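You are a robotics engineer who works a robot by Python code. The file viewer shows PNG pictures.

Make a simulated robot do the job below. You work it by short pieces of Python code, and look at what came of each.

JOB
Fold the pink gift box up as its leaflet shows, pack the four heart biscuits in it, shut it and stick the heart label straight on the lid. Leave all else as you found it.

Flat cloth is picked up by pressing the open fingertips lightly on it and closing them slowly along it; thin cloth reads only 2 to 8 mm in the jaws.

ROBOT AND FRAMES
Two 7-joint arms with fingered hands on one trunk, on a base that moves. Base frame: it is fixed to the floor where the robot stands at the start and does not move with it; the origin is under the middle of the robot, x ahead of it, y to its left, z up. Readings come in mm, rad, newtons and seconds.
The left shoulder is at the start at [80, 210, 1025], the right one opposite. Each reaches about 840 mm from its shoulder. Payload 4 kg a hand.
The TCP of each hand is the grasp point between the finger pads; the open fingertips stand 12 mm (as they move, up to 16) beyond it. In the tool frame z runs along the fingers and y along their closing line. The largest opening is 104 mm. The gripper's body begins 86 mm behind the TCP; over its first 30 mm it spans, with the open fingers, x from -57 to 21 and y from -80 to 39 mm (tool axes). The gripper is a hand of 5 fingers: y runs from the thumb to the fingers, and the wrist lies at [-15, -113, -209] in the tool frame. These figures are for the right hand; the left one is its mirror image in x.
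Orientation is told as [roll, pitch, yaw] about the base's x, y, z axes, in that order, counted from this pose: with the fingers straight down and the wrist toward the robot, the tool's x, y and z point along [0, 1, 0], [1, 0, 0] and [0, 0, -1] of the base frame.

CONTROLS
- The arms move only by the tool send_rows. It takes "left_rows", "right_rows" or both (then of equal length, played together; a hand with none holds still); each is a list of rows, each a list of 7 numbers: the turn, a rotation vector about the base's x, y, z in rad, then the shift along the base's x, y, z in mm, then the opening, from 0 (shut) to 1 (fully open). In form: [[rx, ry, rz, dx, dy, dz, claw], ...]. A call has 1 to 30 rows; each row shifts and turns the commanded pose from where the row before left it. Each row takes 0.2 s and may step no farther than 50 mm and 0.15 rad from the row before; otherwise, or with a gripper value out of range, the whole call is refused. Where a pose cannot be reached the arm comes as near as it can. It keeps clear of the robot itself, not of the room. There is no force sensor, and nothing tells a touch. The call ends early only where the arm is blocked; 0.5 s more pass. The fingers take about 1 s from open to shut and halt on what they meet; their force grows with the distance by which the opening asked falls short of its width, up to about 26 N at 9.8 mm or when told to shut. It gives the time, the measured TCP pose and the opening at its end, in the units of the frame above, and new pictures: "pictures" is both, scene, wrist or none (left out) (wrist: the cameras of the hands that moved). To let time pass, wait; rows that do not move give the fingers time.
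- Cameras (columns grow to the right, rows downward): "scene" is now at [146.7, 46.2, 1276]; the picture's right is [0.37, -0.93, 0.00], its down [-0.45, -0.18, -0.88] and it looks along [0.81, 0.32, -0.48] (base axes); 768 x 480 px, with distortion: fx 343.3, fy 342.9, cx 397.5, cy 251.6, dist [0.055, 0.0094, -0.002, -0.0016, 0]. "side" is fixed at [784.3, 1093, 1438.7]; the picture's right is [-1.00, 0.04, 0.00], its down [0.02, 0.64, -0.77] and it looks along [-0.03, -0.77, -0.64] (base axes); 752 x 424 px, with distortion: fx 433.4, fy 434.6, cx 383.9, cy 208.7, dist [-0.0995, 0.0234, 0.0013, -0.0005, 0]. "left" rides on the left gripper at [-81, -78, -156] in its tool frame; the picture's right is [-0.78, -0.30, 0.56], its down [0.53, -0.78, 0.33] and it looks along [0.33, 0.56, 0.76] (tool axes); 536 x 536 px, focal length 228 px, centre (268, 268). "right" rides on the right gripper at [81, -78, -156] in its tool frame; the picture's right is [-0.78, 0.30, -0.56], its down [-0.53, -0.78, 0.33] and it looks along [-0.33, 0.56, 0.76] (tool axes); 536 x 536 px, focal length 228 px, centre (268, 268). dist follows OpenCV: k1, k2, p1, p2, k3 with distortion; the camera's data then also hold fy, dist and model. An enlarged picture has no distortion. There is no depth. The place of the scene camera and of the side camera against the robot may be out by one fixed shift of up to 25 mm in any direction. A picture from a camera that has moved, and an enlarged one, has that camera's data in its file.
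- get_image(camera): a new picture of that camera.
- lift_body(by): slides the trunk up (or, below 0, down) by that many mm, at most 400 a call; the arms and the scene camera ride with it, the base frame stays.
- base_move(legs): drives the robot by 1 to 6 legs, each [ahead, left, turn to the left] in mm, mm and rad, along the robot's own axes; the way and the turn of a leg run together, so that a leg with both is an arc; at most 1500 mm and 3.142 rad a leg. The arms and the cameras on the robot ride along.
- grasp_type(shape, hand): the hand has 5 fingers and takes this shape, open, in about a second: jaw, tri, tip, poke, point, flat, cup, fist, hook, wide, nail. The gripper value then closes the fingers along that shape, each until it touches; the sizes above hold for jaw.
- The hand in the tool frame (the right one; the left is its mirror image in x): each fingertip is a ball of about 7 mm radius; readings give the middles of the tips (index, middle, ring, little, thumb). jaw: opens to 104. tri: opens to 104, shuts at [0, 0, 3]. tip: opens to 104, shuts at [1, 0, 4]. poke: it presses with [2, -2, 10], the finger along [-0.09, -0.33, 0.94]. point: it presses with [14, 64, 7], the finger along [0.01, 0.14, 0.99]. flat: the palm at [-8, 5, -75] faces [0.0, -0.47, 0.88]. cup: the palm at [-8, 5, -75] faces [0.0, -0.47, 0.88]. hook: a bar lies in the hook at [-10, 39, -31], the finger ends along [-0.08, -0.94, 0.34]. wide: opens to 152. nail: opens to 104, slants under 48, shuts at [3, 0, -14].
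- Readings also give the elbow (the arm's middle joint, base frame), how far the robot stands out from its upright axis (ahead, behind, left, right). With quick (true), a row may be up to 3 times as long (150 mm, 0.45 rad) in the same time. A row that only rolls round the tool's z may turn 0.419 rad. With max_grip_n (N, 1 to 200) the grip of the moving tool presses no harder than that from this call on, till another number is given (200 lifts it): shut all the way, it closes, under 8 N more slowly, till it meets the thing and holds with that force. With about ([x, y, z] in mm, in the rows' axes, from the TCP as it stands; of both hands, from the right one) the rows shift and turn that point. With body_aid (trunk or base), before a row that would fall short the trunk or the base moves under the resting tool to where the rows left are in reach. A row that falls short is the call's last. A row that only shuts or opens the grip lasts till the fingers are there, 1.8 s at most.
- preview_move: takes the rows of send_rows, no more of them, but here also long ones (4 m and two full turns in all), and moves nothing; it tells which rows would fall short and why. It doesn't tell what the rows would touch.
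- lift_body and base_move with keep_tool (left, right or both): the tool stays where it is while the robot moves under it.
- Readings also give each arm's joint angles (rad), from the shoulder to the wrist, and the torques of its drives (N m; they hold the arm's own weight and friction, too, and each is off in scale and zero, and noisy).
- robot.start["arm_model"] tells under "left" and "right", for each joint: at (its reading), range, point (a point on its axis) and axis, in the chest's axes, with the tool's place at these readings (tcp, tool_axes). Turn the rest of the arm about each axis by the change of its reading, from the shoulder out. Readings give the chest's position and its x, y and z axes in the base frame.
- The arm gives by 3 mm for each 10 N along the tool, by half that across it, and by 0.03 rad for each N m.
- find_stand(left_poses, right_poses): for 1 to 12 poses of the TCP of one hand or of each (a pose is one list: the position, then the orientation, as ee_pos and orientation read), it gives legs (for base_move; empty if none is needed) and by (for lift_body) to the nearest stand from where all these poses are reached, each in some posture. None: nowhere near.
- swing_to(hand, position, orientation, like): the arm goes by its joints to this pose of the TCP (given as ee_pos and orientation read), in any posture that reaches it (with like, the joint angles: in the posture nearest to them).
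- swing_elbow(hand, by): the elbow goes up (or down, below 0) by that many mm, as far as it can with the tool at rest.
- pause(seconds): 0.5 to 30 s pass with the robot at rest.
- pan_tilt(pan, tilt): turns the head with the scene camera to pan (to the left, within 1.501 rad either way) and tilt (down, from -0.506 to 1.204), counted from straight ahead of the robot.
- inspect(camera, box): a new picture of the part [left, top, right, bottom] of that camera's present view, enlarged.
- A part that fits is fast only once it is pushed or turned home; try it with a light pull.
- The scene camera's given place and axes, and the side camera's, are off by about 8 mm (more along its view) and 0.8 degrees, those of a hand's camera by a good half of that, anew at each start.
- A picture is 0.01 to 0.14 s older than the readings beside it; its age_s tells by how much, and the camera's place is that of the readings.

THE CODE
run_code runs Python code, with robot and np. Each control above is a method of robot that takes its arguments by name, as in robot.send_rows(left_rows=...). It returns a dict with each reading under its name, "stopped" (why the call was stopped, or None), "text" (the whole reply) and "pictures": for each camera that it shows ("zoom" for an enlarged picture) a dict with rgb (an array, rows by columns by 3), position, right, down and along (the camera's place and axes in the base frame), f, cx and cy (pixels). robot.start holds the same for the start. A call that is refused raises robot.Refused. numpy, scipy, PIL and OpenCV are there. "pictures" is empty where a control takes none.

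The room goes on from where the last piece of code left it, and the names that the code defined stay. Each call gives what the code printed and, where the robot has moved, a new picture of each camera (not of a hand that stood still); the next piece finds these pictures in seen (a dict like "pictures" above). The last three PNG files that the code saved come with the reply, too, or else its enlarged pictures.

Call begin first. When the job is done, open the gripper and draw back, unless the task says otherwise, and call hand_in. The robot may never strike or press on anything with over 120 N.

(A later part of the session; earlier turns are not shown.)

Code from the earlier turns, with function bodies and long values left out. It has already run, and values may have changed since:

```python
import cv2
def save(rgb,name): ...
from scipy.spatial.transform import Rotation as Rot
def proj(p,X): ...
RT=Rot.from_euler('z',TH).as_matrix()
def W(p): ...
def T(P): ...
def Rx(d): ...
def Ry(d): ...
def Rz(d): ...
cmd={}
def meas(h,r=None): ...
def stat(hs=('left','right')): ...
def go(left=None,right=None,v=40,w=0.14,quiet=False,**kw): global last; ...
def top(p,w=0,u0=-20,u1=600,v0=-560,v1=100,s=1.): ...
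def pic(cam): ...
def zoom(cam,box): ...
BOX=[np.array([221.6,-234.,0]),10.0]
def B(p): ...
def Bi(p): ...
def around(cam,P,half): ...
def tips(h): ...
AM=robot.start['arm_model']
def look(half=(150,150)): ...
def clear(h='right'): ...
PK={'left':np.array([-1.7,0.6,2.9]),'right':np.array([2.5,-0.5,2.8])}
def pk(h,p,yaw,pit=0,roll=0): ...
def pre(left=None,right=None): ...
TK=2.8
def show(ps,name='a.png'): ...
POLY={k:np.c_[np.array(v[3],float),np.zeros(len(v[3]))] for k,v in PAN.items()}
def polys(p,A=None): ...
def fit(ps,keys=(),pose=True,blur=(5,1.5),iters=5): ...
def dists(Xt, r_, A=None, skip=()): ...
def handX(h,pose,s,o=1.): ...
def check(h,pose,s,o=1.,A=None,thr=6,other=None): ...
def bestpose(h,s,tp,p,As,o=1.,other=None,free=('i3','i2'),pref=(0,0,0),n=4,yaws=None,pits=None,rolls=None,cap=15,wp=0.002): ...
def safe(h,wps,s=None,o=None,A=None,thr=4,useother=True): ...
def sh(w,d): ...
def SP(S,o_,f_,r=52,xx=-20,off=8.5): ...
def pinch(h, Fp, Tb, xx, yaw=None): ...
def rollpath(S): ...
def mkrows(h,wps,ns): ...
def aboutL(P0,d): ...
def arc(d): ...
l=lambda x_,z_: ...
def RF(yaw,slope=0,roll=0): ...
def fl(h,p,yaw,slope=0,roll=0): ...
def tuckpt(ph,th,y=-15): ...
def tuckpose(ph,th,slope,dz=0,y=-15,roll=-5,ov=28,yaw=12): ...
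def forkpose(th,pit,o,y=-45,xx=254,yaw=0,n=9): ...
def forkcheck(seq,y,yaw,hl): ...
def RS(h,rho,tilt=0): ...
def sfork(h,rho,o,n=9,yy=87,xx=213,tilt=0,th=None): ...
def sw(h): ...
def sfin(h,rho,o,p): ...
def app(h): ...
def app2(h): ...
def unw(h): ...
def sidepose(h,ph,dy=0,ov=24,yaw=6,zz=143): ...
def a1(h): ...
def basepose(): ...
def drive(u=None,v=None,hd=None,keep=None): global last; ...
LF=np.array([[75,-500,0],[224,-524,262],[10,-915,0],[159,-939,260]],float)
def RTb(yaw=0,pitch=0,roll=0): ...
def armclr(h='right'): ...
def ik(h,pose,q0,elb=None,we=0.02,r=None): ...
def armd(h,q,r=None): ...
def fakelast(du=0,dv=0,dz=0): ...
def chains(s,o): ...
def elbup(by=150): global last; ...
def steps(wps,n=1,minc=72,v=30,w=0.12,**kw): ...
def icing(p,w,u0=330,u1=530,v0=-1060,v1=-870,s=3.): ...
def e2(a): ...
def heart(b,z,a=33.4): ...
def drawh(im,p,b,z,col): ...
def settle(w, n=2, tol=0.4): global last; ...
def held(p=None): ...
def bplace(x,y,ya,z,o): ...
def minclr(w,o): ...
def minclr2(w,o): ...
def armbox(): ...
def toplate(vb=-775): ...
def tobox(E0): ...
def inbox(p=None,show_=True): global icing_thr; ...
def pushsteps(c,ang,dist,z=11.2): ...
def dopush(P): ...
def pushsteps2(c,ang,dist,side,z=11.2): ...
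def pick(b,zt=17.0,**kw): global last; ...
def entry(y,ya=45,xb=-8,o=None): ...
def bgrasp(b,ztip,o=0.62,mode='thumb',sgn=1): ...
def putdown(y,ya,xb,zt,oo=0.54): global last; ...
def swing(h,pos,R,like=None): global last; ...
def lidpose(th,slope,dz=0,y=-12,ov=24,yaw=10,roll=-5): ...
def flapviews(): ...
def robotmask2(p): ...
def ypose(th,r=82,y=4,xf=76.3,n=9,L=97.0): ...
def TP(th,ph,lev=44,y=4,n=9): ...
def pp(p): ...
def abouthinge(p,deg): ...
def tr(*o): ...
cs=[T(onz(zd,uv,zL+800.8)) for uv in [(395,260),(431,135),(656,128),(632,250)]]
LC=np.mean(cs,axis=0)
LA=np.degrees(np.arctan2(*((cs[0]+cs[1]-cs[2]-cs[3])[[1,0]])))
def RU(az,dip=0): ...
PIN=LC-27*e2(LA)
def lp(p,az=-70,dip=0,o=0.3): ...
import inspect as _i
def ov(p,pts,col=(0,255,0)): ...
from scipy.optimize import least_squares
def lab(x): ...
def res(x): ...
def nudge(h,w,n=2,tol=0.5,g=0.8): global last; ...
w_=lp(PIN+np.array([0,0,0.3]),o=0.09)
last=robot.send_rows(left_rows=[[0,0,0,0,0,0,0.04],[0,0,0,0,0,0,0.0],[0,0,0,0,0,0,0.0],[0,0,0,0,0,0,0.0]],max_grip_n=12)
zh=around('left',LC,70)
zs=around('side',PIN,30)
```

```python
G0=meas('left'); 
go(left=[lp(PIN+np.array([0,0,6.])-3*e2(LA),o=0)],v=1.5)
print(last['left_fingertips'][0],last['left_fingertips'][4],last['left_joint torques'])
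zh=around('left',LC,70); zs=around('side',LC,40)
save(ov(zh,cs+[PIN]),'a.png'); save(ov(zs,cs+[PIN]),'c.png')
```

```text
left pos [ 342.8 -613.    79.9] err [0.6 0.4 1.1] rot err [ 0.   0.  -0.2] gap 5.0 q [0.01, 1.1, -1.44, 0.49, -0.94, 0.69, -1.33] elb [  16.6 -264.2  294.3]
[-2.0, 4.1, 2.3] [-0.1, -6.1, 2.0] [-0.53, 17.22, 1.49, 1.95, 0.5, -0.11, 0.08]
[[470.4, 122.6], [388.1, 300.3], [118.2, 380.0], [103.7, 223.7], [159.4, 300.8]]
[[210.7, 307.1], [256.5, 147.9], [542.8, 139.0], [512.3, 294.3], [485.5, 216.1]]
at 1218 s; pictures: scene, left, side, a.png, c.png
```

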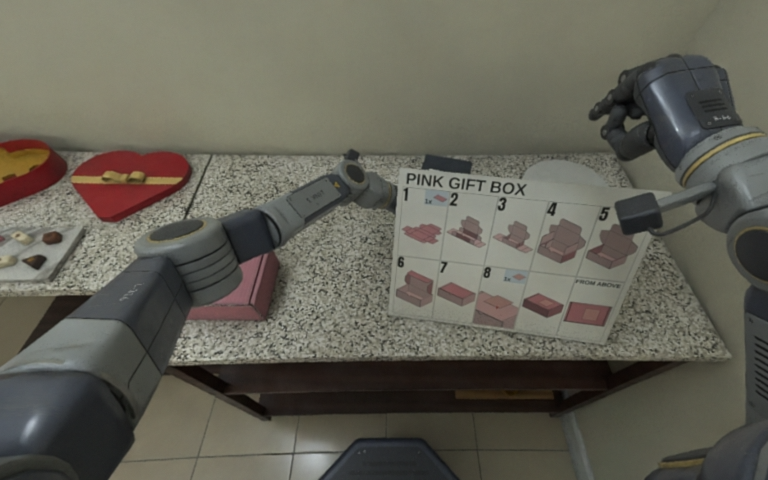

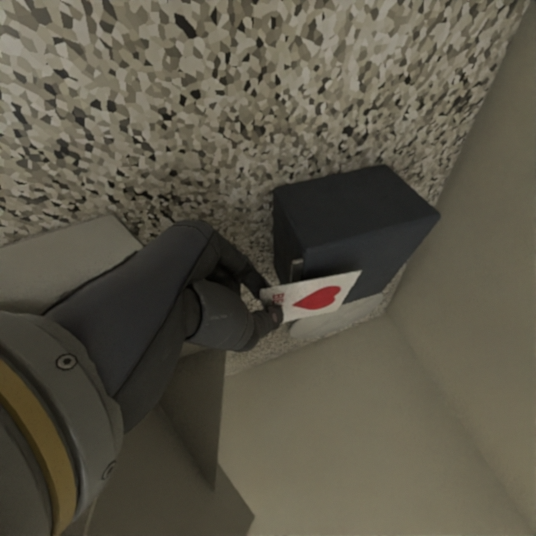

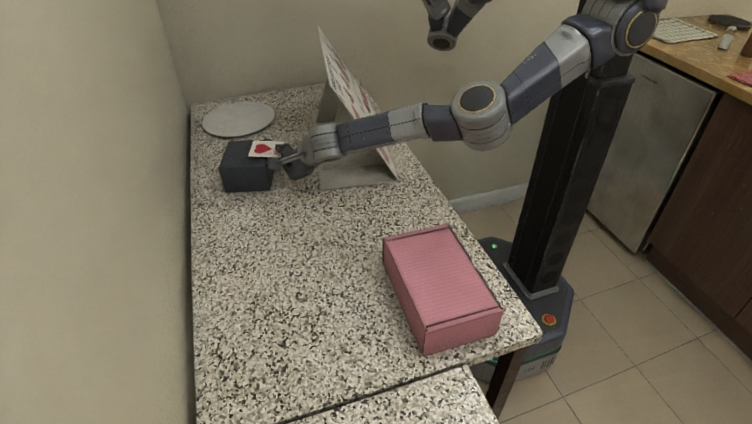

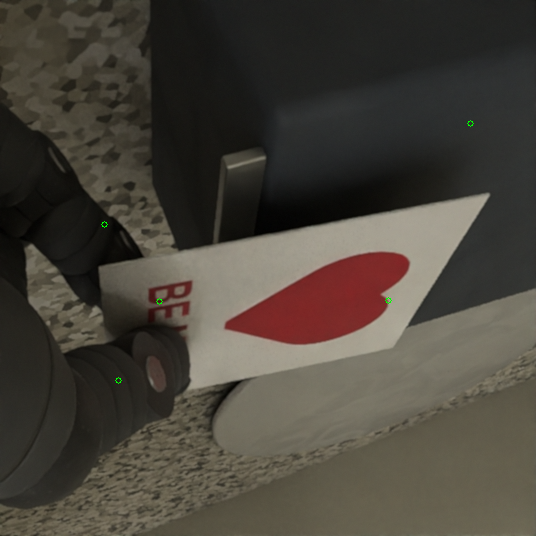

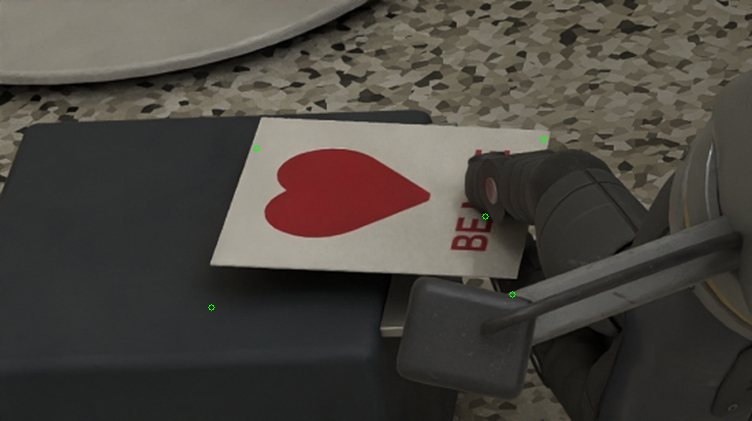

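```python
wps=[lp(PIN+np.array([0,0,20.])-10*e2(-70),o=0),lp(PIN+np.array([0,0,35.])-70*e2(-70),o=0),lp(np.array([330,-440,130.]),o=0)]
pre(left=wps)
go(left=wps,v=14); print(clear('left'), last['left_fingertips'][0],last['left_fingertips'][4])
Pc=meas('left')[0]+27*e2(LA)
zh=around('left',Pc,70); zs=around('side',Pc,40); zc=around('scene',Pc,45)
save(zh['rgb'],'a.png'); save(zs['rgb'],'b.png'); save(zc['rgb'],'c.png')
```

```text
['every row is in reach']
left pos [ 329.6 -437.3  129.5] err [ 0.7 -0.4  0.5] rot err [ 0.   0.  -0.2] gap 5.0 q [0.56, 1.17, -1.54, 0.88, -0.98, 0.87, -1.32] elb [ -26.  -127.8  312.4]
174 [-2.0, 4.1, 2.3] [-1.2, -6.0, 1.9]
at 1223 s; pictures: scene, left, side, a.png, b.png, c.png
```

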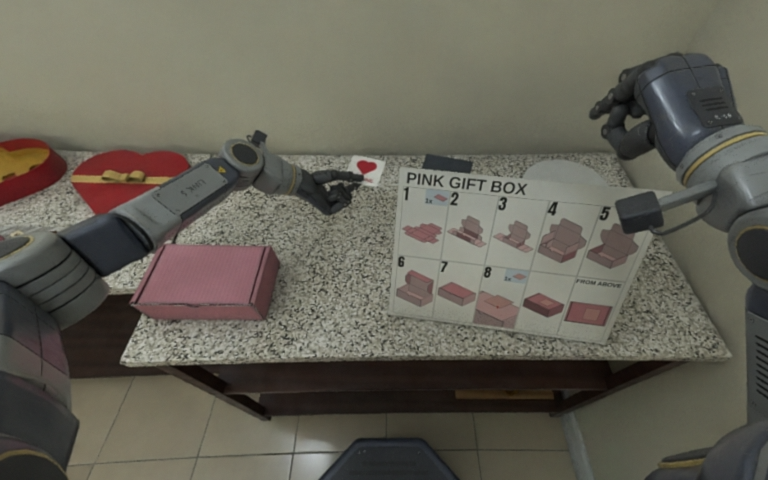

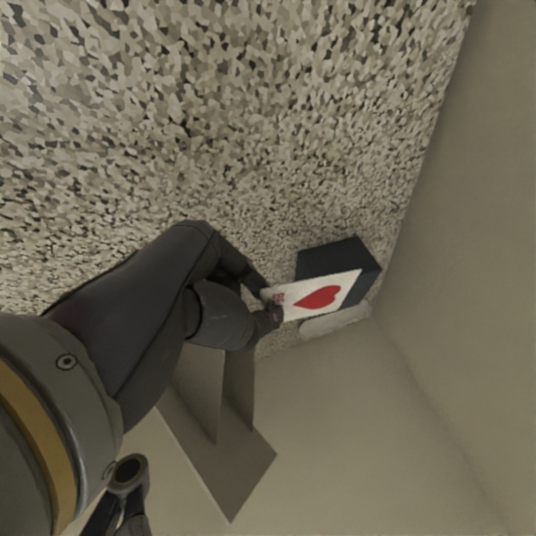

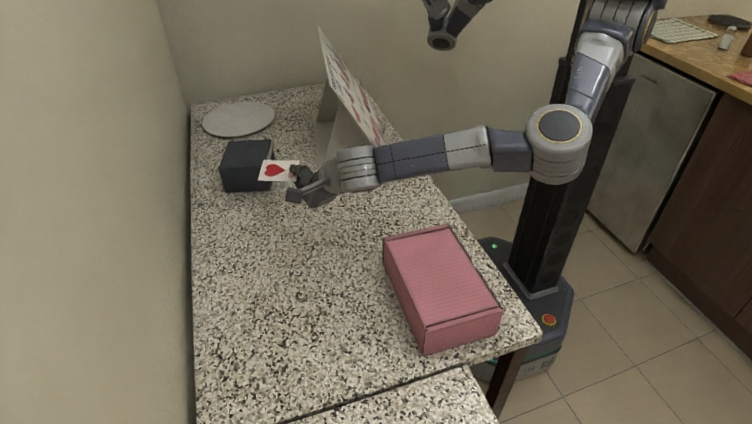

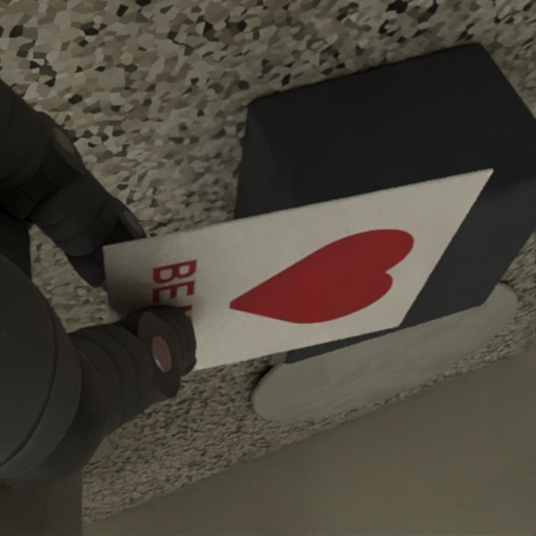

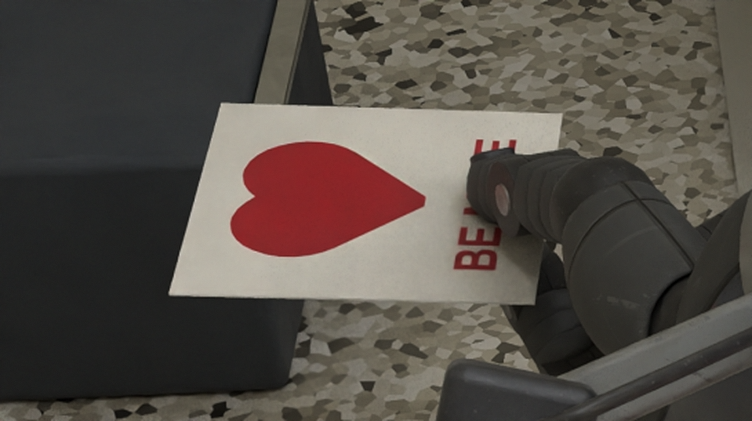

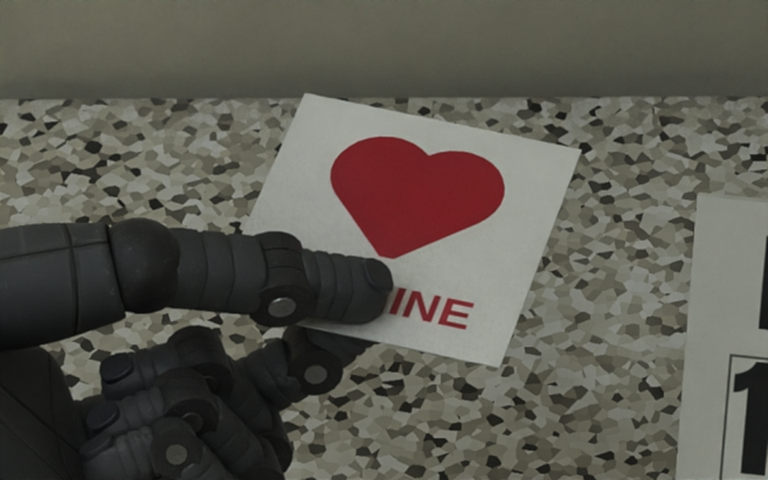

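```python
LCN=np.array([[38,38,0],[38,-38,0],[-38,-38,0],[-38,38,0.]])  # BL BR FR FL ; x back, y left
def fitlab(obs,x0,free=True,sig=1.5):
    def res(x):
        R=Rot.from_rotvec(x[3:6]).as_matrix(); out=[]
        for k,(p,d,wt) in enumerate(obs):
            off=x[6+3*k:9+3*k]
            for i,uv in d.items():
                P=x[:3]+R@LCN[i]+off
                out+=list(wt*(proj(p,W(P))[0]-np.array(uv)))
            out+=list(off/sig)
        return np.array(out)
    r=least_squares(res,np.r_[x0,np.zeros(3*len(obs))])
    R=Rot.from_rotvec(r.x[3:6]).as_matrix()
    print('c',np.round(r.x[:3],1),'ypr',np.round(Rot.from_matrix(R).as_euler('ZYX',degrees=True),2),'off',np.round(r.x[6:],1),'res',np.round(r.fun,1))
    return r.x[:3],R
obs=[(zs,{0:(168,295),1:(222,103),2:(563,113),3:(535,305)},1),(zc,{0:(305,93),1:(581,150),2:(498,367)},1),(zh,{0:(494,169),1:(401,326),3:(103,245)},0.7)]
c,Rl=fitlab(obs,np.r_[Pc,0,0,np.radians(LA)])
p,R=meas('left'); LHc=R.T@(c-p); LHR=R.T@Rl
print(LHc,np.round(LHR,3)); print('pinch in label',Rl.T@(tips('left')[[0,4]]-c).T)
```

```text
c [ 356.4 -447.3  133.3] ypr [-14.8  -4.6   1.4] off [ 0.5  1.  -0.6  0.6 -0.3 -0.1 -1.1 -0.7  0.8] res [ 0.7 -0.  -0.2 -0.6  0.1  0.5 -0.6  0.   0.3  0.7 -0.4 -0.6  0.3  0.3 -0.6  0.2  0.3  0.4 -0.2 -0.1  0.6 -0.9 -1.2 -0.   0.3  0.7 -0.7 -0.4  0.5]
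[-21.8  -3.8  18.5] [[-0.8 -0.6  0.1]
 [-0.1 -0.  -1. ]
 [ 0.6 -0.8 -0. ]]
pinch in label [[-26.  -26.1]
 [  2.    2.1]
 [ -5.9   4.3]]
at 1223 s; pictures: none, as the robot has not moved
```

```python
z1=zoom('scene',[540,270,640,345]); z2=zoom('scene',[465,255,595,335])
save(z1['rgb'],'a.png'); save(z2['rgb'],'b.png')
print(LF)
```

```text
[[  75. -500.    0.]
 [ 224. -524.  262.]
 [  10. -915.    0.]
 [ 159. -939.  260.]]
at 1223 s; pictures: a.png, b.png
```

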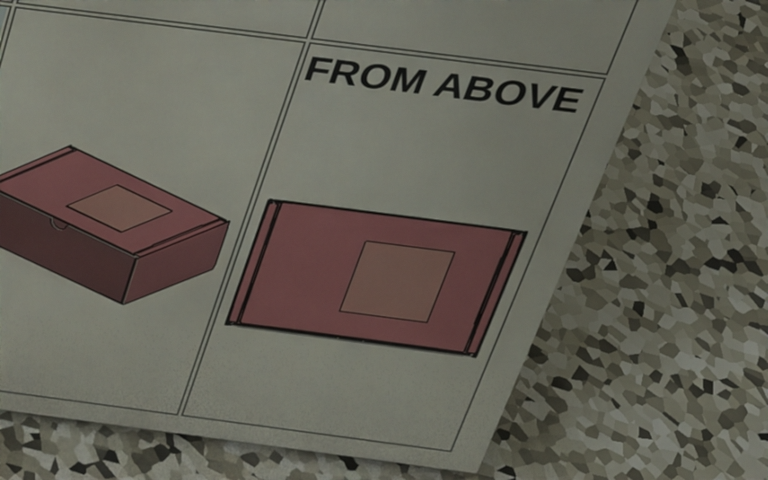

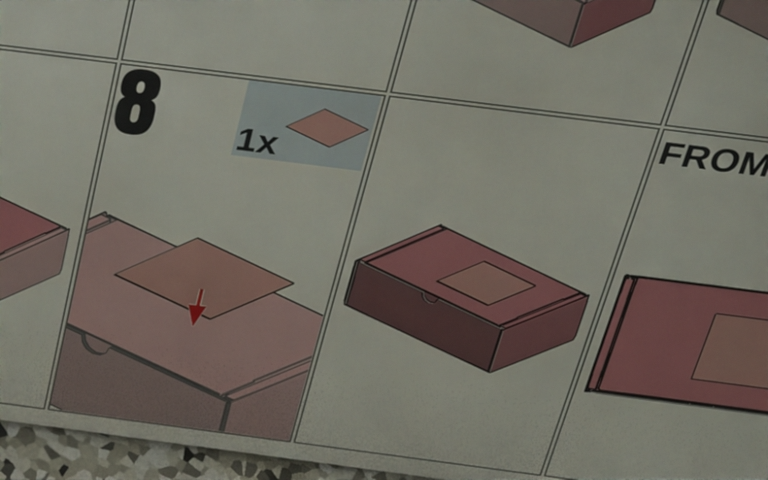

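```python
src=np.float32([[366,241],[455,252],[428,323],[339,311]]); box=np.float32([[269,199],[527,232],[476,357],[226,324]])
Hh=cv2.getPerspectiveTransform(box,np.float32([[-1,1],[1,1],[1,-1],[-1,-1]]))
q=cv2.perspectiveTransform(src[None],Hh)[0]; print(q, q.mean(0), 'half dims', 76/(q[1,0]-q[0,0]+q[2,0]-q[3,0])*2, 76/(q[0,1]-q[3,1]+q[1,1]-q[2,1])*2)
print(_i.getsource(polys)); 
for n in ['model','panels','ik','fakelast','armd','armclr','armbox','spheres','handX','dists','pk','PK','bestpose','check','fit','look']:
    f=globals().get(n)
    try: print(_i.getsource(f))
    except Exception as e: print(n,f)
```

```text
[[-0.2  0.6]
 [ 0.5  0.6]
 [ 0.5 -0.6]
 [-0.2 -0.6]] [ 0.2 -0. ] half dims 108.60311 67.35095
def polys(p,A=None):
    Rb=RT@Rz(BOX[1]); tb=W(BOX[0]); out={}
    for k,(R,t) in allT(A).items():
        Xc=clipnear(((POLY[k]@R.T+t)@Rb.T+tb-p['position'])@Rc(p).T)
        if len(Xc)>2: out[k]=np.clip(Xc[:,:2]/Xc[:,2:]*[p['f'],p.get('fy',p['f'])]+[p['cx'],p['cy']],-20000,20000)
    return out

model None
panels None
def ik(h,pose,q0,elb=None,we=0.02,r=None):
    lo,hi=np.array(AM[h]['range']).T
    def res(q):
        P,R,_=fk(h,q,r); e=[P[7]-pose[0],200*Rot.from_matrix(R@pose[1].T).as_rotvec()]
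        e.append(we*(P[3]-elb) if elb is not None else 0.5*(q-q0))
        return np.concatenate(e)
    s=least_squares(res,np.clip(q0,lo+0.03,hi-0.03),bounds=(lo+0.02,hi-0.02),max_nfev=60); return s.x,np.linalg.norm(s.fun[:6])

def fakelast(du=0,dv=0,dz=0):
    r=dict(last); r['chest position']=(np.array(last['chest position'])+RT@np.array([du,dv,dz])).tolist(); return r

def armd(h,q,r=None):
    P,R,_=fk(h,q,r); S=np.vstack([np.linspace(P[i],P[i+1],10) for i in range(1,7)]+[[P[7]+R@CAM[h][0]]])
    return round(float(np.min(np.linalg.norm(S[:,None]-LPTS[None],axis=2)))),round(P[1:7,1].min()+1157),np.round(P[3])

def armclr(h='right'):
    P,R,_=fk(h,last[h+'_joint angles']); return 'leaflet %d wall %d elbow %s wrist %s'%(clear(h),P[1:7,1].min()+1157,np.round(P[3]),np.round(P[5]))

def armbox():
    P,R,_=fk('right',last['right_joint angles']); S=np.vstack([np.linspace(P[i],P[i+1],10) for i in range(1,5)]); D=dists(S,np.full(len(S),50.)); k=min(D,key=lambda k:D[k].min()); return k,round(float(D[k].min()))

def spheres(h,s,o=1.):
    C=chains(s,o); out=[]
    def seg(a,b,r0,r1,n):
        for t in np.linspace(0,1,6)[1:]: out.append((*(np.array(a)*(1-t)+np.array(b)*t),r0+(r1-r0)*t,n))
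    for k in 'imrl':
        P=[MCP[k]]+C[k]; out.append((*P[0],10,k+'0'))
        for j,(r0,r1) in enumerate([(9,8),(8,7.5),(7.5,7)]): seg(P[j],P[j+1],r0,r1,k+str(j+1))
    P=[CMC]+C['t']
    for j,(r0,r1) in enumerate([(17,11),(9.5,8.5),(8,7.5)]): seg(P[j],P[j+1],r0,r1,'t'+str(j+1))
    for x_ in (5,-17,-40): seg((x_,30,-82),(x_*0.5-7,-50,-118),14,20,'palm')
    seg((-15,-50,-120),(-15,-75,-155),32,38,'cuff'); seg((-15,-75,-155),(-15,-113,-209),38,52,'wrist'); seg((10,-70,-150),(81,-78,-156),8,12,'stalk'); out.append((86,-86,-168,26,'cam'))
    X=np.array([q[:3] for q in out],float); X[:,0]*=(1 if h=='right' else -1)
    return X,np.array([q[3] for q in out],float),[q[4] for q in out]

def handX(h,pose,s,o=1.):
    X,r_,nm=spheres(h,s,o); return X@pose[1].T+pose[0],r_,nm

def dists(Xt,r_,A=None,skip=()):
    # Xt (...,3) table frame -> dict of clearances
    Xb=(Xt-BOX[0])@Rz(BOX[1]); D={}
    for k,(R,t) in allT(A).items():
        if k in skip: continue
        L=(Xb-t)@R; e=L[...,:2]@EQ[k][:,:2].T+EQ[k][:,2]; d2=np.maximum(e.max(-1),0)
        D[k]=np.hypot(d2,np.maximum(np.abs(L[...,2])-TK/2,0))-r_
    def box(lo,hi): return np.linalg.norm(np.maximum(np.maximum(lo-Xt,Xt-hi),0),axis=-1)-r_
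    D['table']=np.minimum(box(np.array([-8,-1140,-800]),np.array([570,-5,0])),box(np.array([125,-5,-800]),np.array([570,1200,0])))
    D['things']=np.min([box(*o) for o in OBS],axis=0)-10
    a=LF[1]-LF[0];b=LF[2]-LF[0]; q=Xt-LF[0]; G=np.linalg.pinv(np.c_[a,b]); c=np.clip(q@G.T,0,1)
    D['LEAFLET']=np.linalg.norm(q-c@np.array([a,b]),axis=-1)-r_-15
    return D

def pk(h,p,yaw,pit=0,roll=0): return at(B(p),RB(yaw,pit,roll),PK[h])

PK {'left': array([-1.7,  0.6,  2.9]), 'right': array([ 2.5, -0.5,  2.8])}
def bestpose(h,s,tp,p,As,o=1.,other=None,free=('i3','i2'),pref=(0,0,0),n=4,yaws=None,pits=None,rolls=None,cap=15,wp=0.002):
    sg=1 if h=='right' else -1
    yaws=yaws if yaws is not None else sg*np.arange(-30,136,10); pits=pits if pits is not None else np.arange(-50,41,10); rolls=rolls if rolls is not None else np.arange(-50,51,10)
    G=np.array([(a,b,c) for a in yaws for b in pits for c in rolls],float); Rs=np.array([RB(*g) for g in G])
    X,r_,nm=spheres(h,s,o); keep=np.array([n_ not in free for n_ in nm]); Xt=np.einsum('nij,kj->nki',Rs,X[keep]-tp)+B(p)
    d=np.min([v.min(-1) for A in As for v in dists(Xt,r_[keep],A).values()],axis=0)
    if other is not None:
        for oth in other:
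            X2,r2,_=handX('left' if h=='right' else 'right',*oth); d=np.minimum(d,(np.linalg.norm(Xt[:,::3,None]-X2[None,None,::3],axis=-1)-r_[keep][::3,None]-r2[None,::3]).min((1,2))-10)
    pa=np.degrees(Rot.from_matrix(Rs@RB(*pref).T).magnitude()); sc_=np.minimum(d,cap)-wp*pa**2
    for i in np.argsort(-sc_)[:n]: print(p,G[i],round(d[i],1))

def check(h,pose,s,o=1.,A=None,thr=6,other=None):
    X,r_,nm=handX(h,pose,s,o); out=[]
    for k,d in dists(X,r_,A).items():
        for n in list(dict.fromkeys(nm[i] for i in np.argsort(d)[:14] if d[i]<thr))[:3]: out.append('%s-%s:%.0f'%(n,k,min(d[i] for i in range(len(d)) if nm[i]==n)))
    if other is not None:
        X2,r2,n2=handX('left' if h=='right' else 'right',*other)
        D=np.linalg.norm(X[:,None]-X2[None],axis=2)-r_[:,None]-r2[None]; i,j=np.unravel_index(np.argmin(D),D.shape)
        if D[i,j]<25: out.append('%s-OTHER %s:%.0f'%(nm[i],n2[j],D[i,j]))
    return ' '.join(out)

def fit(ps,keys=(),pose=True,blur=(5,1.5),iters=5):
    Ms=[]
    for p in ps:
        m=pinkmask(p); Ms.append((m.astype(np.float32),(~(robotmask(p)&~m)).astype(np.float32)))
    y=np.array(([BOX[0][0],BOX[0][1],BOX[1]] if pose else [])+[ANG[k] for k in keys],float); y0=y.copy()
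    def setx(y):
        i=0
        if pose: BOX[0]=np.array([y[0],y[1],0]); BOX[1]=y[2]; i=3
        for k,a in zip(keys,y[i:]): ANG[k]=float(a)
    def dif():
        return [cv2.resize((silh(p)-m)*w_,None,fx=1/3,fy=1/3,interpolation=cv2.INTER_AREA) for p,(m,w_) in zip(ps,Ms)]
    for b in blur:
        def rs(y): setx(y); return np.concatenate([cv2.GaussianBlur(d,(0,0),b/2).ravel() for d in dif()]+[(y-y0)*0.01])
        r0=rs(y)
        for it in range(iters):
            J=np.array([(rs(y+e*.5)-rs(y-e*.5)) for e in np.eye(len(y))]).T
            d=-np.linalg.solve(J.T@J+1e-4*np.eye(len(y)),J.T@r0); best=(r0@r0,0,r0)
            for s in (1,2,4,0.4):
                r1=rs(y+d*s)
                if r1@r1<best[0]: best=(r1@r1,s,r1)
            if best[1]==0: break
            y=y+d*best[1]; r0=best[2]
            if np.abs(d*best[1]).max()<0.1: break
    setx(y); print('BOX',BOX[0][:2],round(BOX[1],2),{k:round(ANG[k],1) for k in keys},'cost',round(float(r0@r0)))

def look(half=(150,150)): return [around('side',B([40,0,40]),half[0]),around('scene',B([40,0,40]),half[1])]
at 1223 s; pictures: none, as the robot has not moved
```

```python
np.set_printoptions(precision=2,suppress=True)
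print(q, q.mean(0)*[108.6,67.35])
print({k:(POLY[k].min(0),POLY[k].max(0)) for k in POLY}, TK)
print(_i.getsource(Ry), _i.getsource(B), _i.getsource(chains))
TGT=np.array([0,-20.5,71.3])
def labpose(tilt,edge=(38,-20.5,71.3),yaw=0,roll=0,o=0):
    # back edge middle at 'edge' (box frame), front raised by tilt
    Rl=Rz(BOX[1]+yaw)@Ry(tilt)@Rx(roll); c=B(edge)-38*Rl[:,0]
    R=Rl@LHR.T; return (c-R@LHc,R,o)
print(Ry(30)[:,0])
for t in (10,15,20,25,30,35,40):
    w_=labpose(t); X,r_,nm=handX('left',w_,'tip',0.05); D=dists(X,r_); d=np.min([v for v in D.values()],axis=0)
    print(t,np.round(Bi(w_[0]),1),[(n,round(min(d[i] for i in range(len(d)) if nm[i]==n),1)) for n in dict.fromkeys(nm[i] for i in np.argsort(d)[:30])][:6])
```

```text
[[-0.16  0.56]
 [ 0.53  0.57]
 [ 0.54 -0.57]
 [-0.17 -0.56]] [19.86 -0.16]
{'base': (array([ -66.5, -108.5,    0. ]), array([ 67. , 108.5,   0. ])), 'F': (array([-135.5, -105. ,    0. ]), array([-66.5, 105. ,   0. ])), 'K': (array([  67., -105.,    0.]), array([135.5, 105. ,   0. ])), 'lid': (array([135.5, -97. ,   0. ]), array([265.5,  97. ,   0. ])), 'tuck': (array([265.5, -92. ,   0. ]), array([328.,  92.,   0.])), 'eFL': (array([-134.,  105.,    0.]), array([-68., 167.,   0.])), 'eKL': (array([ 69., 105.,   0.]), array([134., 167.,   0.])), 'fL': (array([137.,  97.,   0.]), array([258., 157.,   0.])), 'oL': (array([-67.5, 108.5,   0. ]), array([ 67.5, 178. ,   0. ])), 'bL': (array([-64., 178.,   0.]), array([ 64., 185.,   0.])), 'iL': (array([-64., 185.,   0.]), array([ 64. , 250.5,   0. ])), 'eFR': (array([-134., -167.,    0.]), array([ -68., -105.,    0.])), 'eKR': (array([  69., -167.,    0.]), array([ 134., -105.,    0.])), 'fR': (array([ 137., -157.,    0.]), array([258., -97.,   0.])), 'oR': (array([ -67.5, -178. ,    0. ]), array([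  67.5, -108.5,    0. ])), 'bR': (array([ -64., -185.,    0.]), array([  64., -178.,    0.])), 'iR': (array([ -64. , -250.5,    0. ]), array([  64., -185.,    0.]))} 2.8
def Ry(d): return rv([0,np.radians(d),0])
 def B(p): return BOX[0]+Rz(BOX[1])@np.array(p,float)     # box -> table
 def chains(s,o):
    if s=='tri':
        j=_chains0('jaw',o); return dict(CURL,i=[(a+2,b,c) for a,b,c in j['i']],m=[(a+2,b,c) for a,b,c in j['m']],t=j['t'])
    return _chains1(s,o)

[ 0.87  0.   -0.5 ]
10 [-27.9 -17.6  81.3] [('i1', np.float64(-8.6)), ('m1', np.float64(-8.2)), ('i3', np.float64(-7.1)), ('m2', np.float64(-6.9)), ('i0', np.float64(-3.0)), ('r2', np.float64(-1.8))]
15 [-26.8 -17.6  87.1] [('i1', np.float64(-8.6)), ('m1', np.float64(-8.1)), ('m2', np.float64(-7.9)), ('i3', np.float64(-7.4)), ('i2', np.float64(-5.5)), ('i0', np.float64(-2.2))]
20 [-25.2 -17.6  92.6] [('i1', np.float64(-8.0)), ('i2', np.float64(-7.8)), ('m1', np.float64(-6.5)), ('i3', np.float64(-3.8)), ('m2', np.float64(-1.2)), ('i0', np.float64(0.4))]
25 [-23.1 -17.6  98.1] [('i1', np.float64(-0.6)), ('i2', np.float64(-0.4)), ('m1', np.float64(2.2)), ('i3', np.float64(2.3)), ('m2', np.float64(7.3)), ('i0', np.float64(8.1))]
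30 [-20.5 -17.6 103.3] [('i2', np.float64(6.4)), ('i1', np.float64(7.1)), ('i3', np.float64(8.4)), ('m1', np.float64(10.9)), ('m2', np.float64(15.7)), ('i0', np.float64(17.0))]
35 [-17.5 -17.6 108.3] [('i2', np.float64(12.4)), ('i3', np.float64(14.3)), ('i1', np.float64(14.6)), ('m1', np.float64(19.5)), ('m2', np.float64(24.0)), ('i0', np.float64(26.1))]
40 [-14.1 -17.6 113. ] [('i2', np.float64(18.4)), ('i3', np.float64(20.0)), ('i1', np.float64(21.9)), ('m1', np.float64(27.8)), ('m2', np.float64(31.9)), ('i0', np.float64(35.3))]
at 1223 s; pictures: none, as the robot has not moved
```

```python
wl=labpose(29)
print('left wrist',wl[0]+wl[1]@np.array([15,-113,-209]))
tipR=np.array([33,-20.5,71.3+2.5+8.2])
bestpose('right','poke',PK['right'],tipR,[None],o=0,other=[(wl,'tip',0.1)],n=5,cap=18,pref=(20,-20,0))
q0l=np.array(last['left_joint angles']); q0r=np.array(last['right_joint angles'])
print(np.round(AM['left']['range'],2).tolist(),np.round(AM['right']['range'],2).tolist())
u0,v0,h0=basepose(); print(u0,v0,h0,T(last['chest position']))
wr=pk('right',tipR,30,-20,0)
print(check('right',wr,'poke',0,other=(wl,'tip',0.1),thr=15))
for u in (-380,-420,-460):
  for v in (-130,-180,-230):
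    for dz in (0,80):
        r=fakelast(u-u0,v-v0,dz); ql,el=ik('left',wl,q0l,r=r); qr,er=ik('right',wr,q0r,r=r)
        print(u,v,dz,np.round(ql,2),round(el,1),armd('left',ql,r)[2],'|',np.round(qr,2),round(er,1),armd('right',qr,r))
```

```text
left wrist [ 66.61   4.41 265.4 ]
[ 33.  -20.5  82. ] [ 40. -10.  30.] 18.3
[ 33.  -20.5  82. ] [ 40. -20.  30.] 18.7
[ 33.  -20.5  82. ] [ 50. -20.  20.] 18.6
[ 33.  -20.5  82. ] [ 50. -10.  20.] 17.9
[ 33.  -20.5  82. ] [50.  0. 20.] 18.1
[[-1.87, 1.87], [-1.15, 2.16], [-2.57, 2.57], [0.03, 2.57], [-2.86, 2.86], [-2.01, 2.01], [-3.0, 3.0]] [[-1.87, 1.87], [-1.15, 2.16], [-2.57, 2.57], [0.03, 2.57], [-2.86, 2.86], [-2.01, 2.01], [-3.0, 3.0]]
-333.1065990964 -495.98056780324595 0.17188733853924712 [-326.85 -498.79  427.8 ]
i3-lid:4 t2-OTHER t3:5
-380 -130 0 [ 0.6   1.31 -1.9   1.53 -1.27  0.64 -0.08] 0.0 [-67. 257. 358.] | [ 0.75  0.52 -1.35  1.67  0.32 -0.79  0.23] 0.0 (289, 699, array([-202., -458.,  165.]))
-380 -130 80 [ 0.59  1.09 -1.92  1.35 -1.33  0.62 -0.25] 0.0 [-82. 241. 377.] | [ 0.78  0.39 -1.37  1.47  0.29 -0.56  0.11] 0.0 (293, 722, array([-232., -435.,  228.]))
-380 -180 0 [ 0.77  1.26 -1.86  1.56 -1.27  0.76 -0.21] 0.0 [-104.  240.  342.] | [ 0.53  0.55 -1.28  1.62  0.18 -0.82  0.42] 0.0 (276, 669, array([-174., -488.,  169.]))
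-380 -180 80 [ 0.73  1.1  -1.93  1.38 -1.27  0.69 -0.39] 0.0 [-109.  221.  378.] | [ 0.53  0.41 -1.26  1.42  0.09 -0.59  0.35] 0.0 (293, 690, array([-207., -467.,  230.]))
-380 -230 0 [ 0.89  1.3  -1.9   1.56 -1.15  0.8  -0.38] 0.0 [-129.  215.  355.] | [ 0.32  0.61 -1.24  1.53  0.08 -0.85  0.6 ] 0.0 (262, 643, array([-143., -514.,  178.]))
-380 -230 80 [ 0.86  1.12 -1.96  1.38 -1.18  0.75 -0.54] 0.0 [-133.  196.  384.] | [ 0.29  0.48 -1.19  1.33 -0.06 -0.62  0.61] 0.0 (285, 658, array([-175., -499.,  238.]))
-420 -130 0 [ 0.5   1.41 -1.97  1.36 -0.95  0.62 -0.3 ] 0.0 [-84. 234. 388.] | [ 0.62  0.64 -1.27  1.52  0.4  -0.74  0.25] 0.0 (291, 696, array([-205., -461.,  184.]))
-420 -130 80 [ 0.47  1.18 -1.96  1.18 -1.02  0.62 -0.45] 0.0 [-95. 219. 401.] | [ 0.61  0.53 -1.27  1.32  0.37 -0.52  0.16] 0.0 (293, 715, array([-227., -442.,  245.]))
-420 -180 0 [ 0.64  1.38 -1.94  1.39 -0.97  0.71 -0.39] 0.0 [-112.  219.  378.] | [ 0.43  0.65 -1.19  1.47  0.27 -0.76  0.4 ] 0.0 (282, 674, array([-184., -483.,  184.]))
-420 -180 80 [ 0.61  1.17 -1.95  1.21 -1.02  0.69 -0.55] 0.0 [-118.  201.  399.] | [ 0.4   0.54 -1.19  1.27  0.18 -0.54  0.37] 0.0 (293, 689, array([-207., -468.,  246.]))
-420 -230 0 [ 0.78  1.33 -1.88  1.39 -1.02  0.83 -0.48] 0.0 [-143.  197.  363.] | [ 0.25  0.71 -1.18  1.38  0.17 -0.78  0.58] 0.0 (271, 648, array([-156., -509.,  195.]))
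-420 -230 80 [ 0.75  1.13 -1.89  1.21 -1.08  0.81 -0.63] 0.0 [-148.  176.  386.] | [ 0.19  0.59 -1.13  1.18  0.04 -0.56  0.59] 0.0 (289, 665, array([-183., -492.,  253.]))
-460 -130 0 [ 0.44  1.33 -1.84  1.17 -1.    0.77 -0.36] 0.0 [-121.  219.  362.] | [ 0.52  0.75 -1.21  1.36  0.5  -0.67  0.23] 0.0 (293, 699, array([-212., -458.,  203.]))
-460 -130 80 [ 0.38  1.15 -1.84  0.98 -1.    0.74 -0.54] 0.0 [-128.  197.  390.] | [ 0.47  0.65 -1.22  1.16  0.48 -0.45  0.16] 0.0 (293, 716, array([-227., -441.,  265.]))
-460 -180 0 [ 0.57  1.33 -1.85  1.2  -0.96  0.83 -0.46] 0.0 [-140.  200.  364.] | [ 0.35  0.77 -1.17  1.3   0.37 -0.69  0.39] 0.0 (288, 676, array([-192., -481.,  206.]))
-460 -180 80 [ 0.51  1.14 -1.84  1.01 -0.99  0.8  -0.62] 0.0 [-146.  178.  389.] | [ 0.29  0.66 -1.14  1.1   0.3  -0.47  0.35] 0.0 (293, 696, array([-211., -461.,  265.]))
-460 -230 0 [ 0.68  1.33 -1.83  1.2  -0.95  0.91 -0.56] 0.0 [-162.  175.  361.] | [ 0.18  0.81 -1.14  1.22  0.27 -0.7   0.54] 0.0 (281, 657, array([-172., -500.,  214.]))
-460 -230 80 [ 0.62  1.14 -1.83  1.01 -0.99  0.88 -0.72] 0.0 [-165.  152.  388.] | [ 0.1   0.7  -1.07  1.01  0.16 -0.48  0.54] 0.0 (293, 677, array([-193., -480.,  272.]))
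at 1223 s; pictures: none, as the robot has not moved
```

```python
p,R=cmd['left'][0],cmd['left'][1]
go(left=[(p+np.array([-10,10,70.]),R,0)],v=20)
for s in np.linspace(0,1,6):
    r=fakelast((-420-u0)*s,(-180-v0)*s,0); print(armd('right',np.array(last['right_joint angles']),r),armd('left',np.array(last['left_joint angles']),r))
print(tips('right')[:,2], tips('left')[:,2])
```

```text
left pos [ 319.61 -428.1   201.5 ] err [ 0.74 -1.2   2.5 ] rot err [ 0.06  0.08 -0.16] gap 5.0 q [0.65, 1.3, -1.55, 1.06, -1.0, 0.9, -1.15] elb [-28.97 -98.11 349.  ]
(142, 238, array([-223., -919.,  213.])) (147, 867, array([-32., -99., 348.]))
(149, 301, array([-241., -856.,  213.])) (185, 930, array([-50., -35., 348.]))
(161, 364, array([-258., -793.,  213.])) (234, 993, array([-67.,  28., 348.]))
(176, 428, array([-276., -729.,  213.])) (290, 1057, array([-85.,  91., 348.]))
(194, 491, array([-293., -666.,  213.])) (348, 1120, array([-102.,  154.,  348.]))
(219, 554, array([-310., -603.,  213.])) (408, 1183, array([-119.,  217.,  348.]))
[397.6  427.04 430.49 433.74 424.14] [197.39 203.1  205.82 208.14 207.5 ]
at 1224 s; pictures: scene, left, side
```

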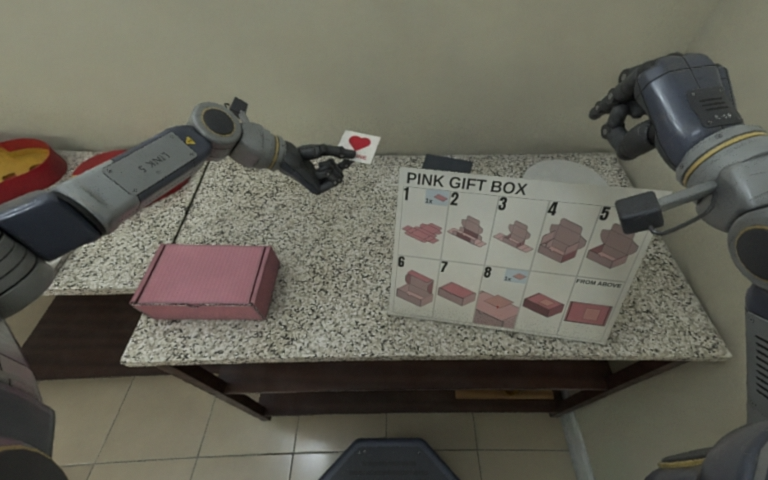

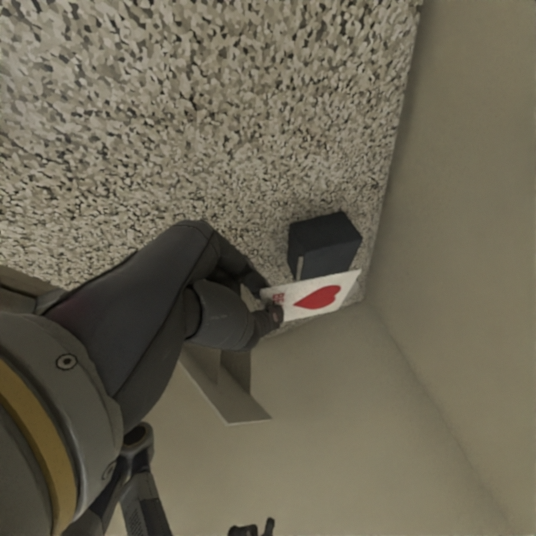

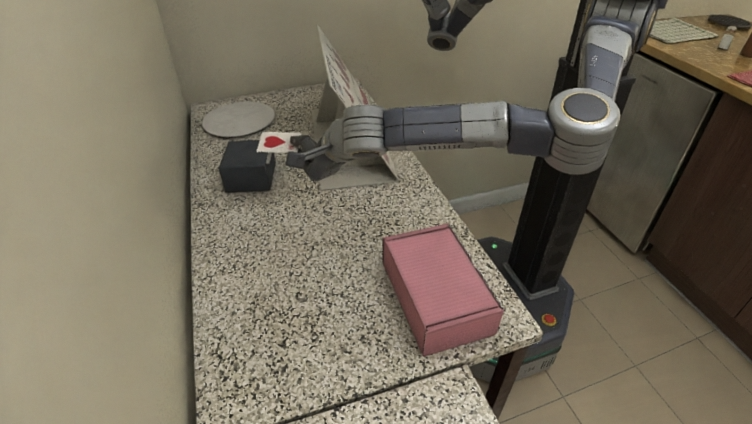

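```python
drive(-420,-180)
stat()
ps=look((110,110)); fit(ps,keys=('lid',)); show(ps)
pc=pic('scene'); save(top(pc,71,u0=30,u1=240,v0=-290,v1=0,s=3),'b.png')
```

```text
base [-416.8 -175.1    0.4] z 429 t 1226.6
left pos [ 232.24 -102.54  201.2 ] err [0. 0. 0.] rot err [0. 0. 0.] gap 4.3 q [0.65, 1.3, -1.55, 1.06, -1.0, 0.9, -1.15] elb [-123.36  224.22  347.1 ]
right pos [  75.57 -437.79  400.1 ] err [0. 0. 0.] rot err [0. 0. 0.] gap 0.0 q [1.37, 0.82, -0.95, 2.29, 0.79, -0.97, 0.25] elb [-305.51 -592.04  211.7 ]
BOX [ 132.71 -145.26] -1.35 {'lid': 89.8} cost 366
at 1227 s; pictures: scene, right, left, side, a.png, b.png
```

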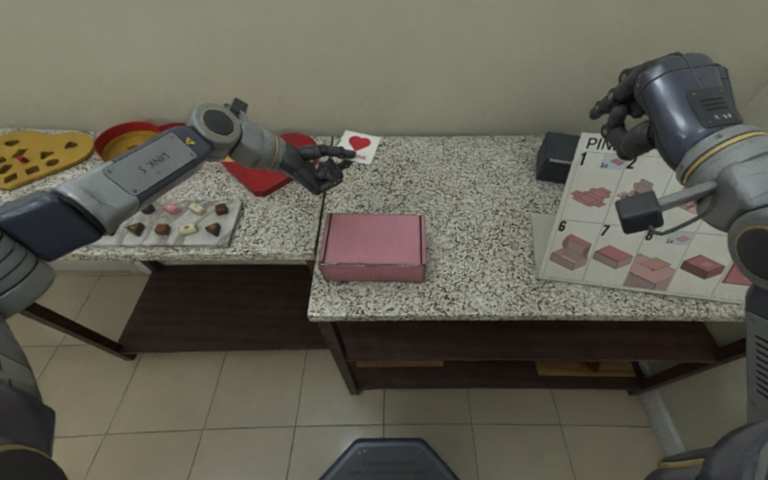

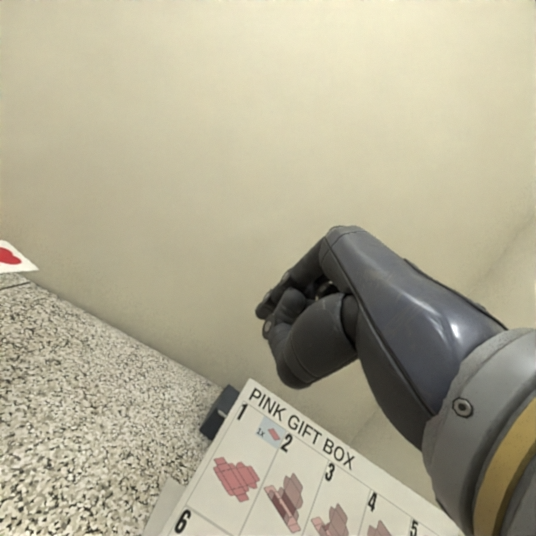

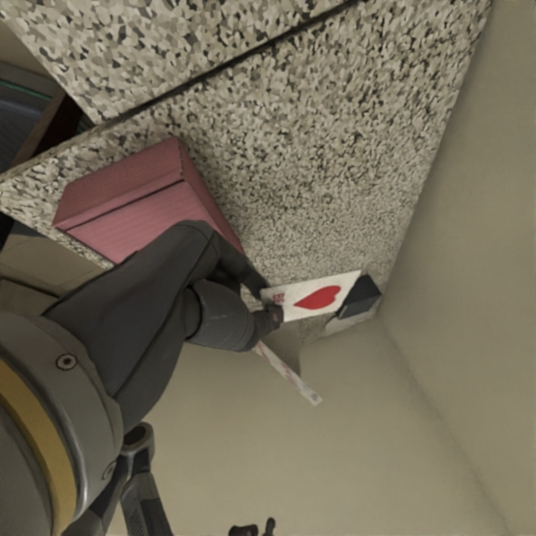

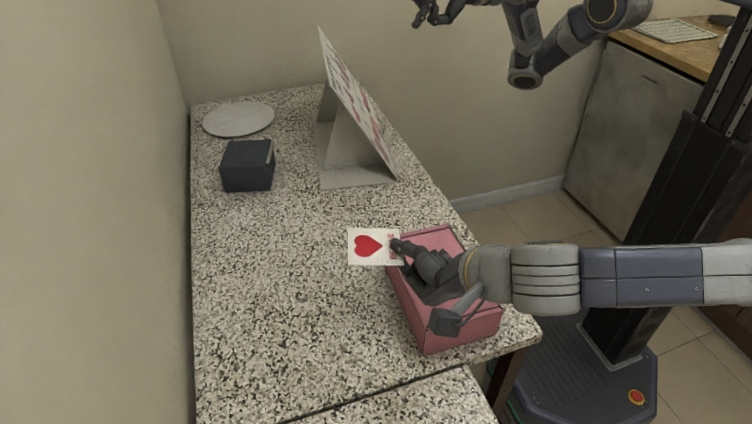

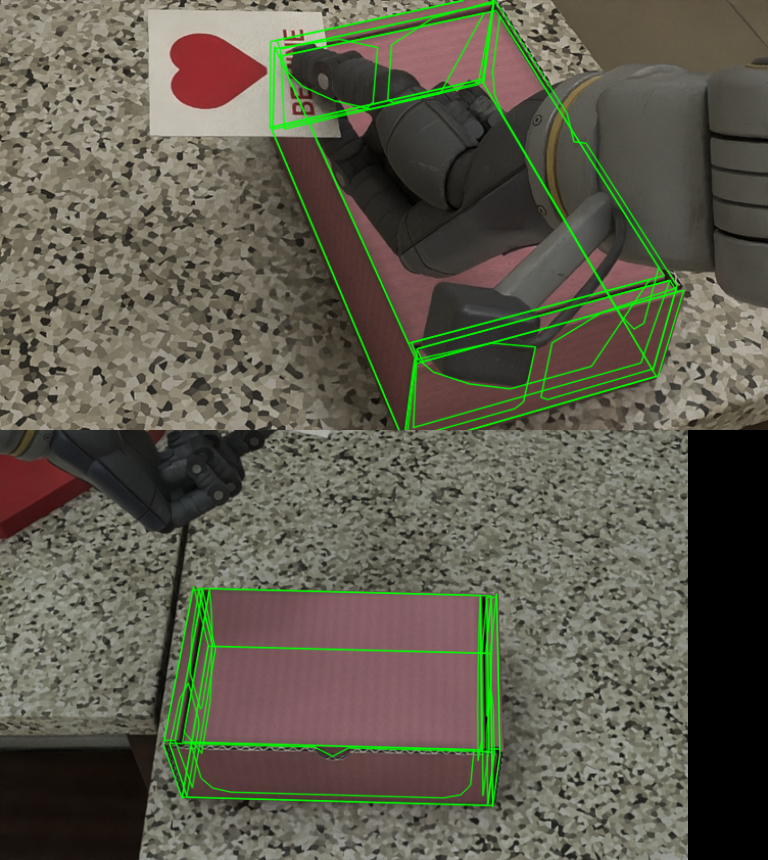

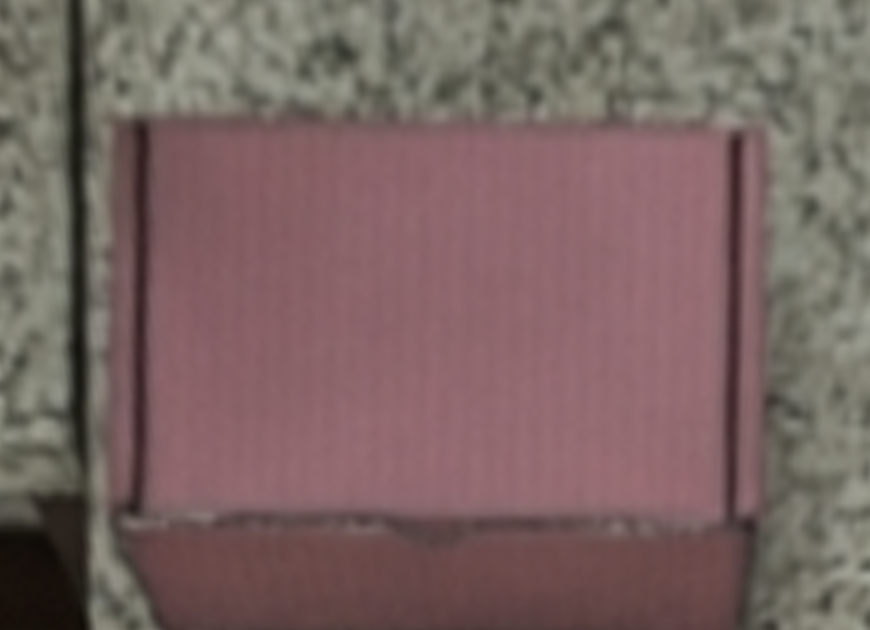

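```python
BOX[1]=-1.15; BOX[0]=np.array([133.0,-145.4,0])
cmd['left'][2]=0
wps=[labpose(20,edge=(45,-15,150)),labpose(29,edge=(38,-20.5,92))]
pre(left=wps); go(left=wps,v=14,w=0.08)
print(last['left_fingertips'][0],last['left_fingertips'][4], check('left',meas('left'),'tip',0.05,thr=40))
def labc(w=None):
    p,R=(w or meas('left'))[:2]; return [p+R@(LHc+LHR@c_) for c_ in LCN]
Pc=np.mean(labc(),0)
zh=around('left',Pc,80); zs=around('side',Pc,60); zc=around('scene',B([0,0,71]),66)
save(ov(zh,labc()),'a.png'); save(ov(zs,labc()),'b.png'); save(ov(zc,labc()),'c.png')
```

```text
['every row is in reach']
left pos [ 112.6  -163.58  122.2 ] err [ 0.99 -0.96 -0.76] rot err [-0.33 -0.13 -0.15] gap 4.3 q [0.65, 1.38, -1.87, 1.42, -1.04, 0.75, -0.31] elb [-113.63  227.78  378.5 ]
[-2.0, 4.1, 2.3] [-1.2, -6.0, 1.9] m1-F:29 i1-F:29 i2-F:31 i2-lid:25 i1-lid:25 i3-lid:27 i1-tuck:30 m1-tuck:30 i2-tuck:31
[[462.7, 159.7], [376.2, 299.1], [125.5, 353.9], [113.8, 229.7]]
[[312.2, 384.4], [216.1, 191.4], [441.7, 51.2], [556.5, 235.6]]
[[346.0, 123.1], [553.0, 127.3], [550.3, 209.5], [322.2, 204.7]]
at 1230 s; pictures: scene, left, side, a.png, b.png, c.png
```

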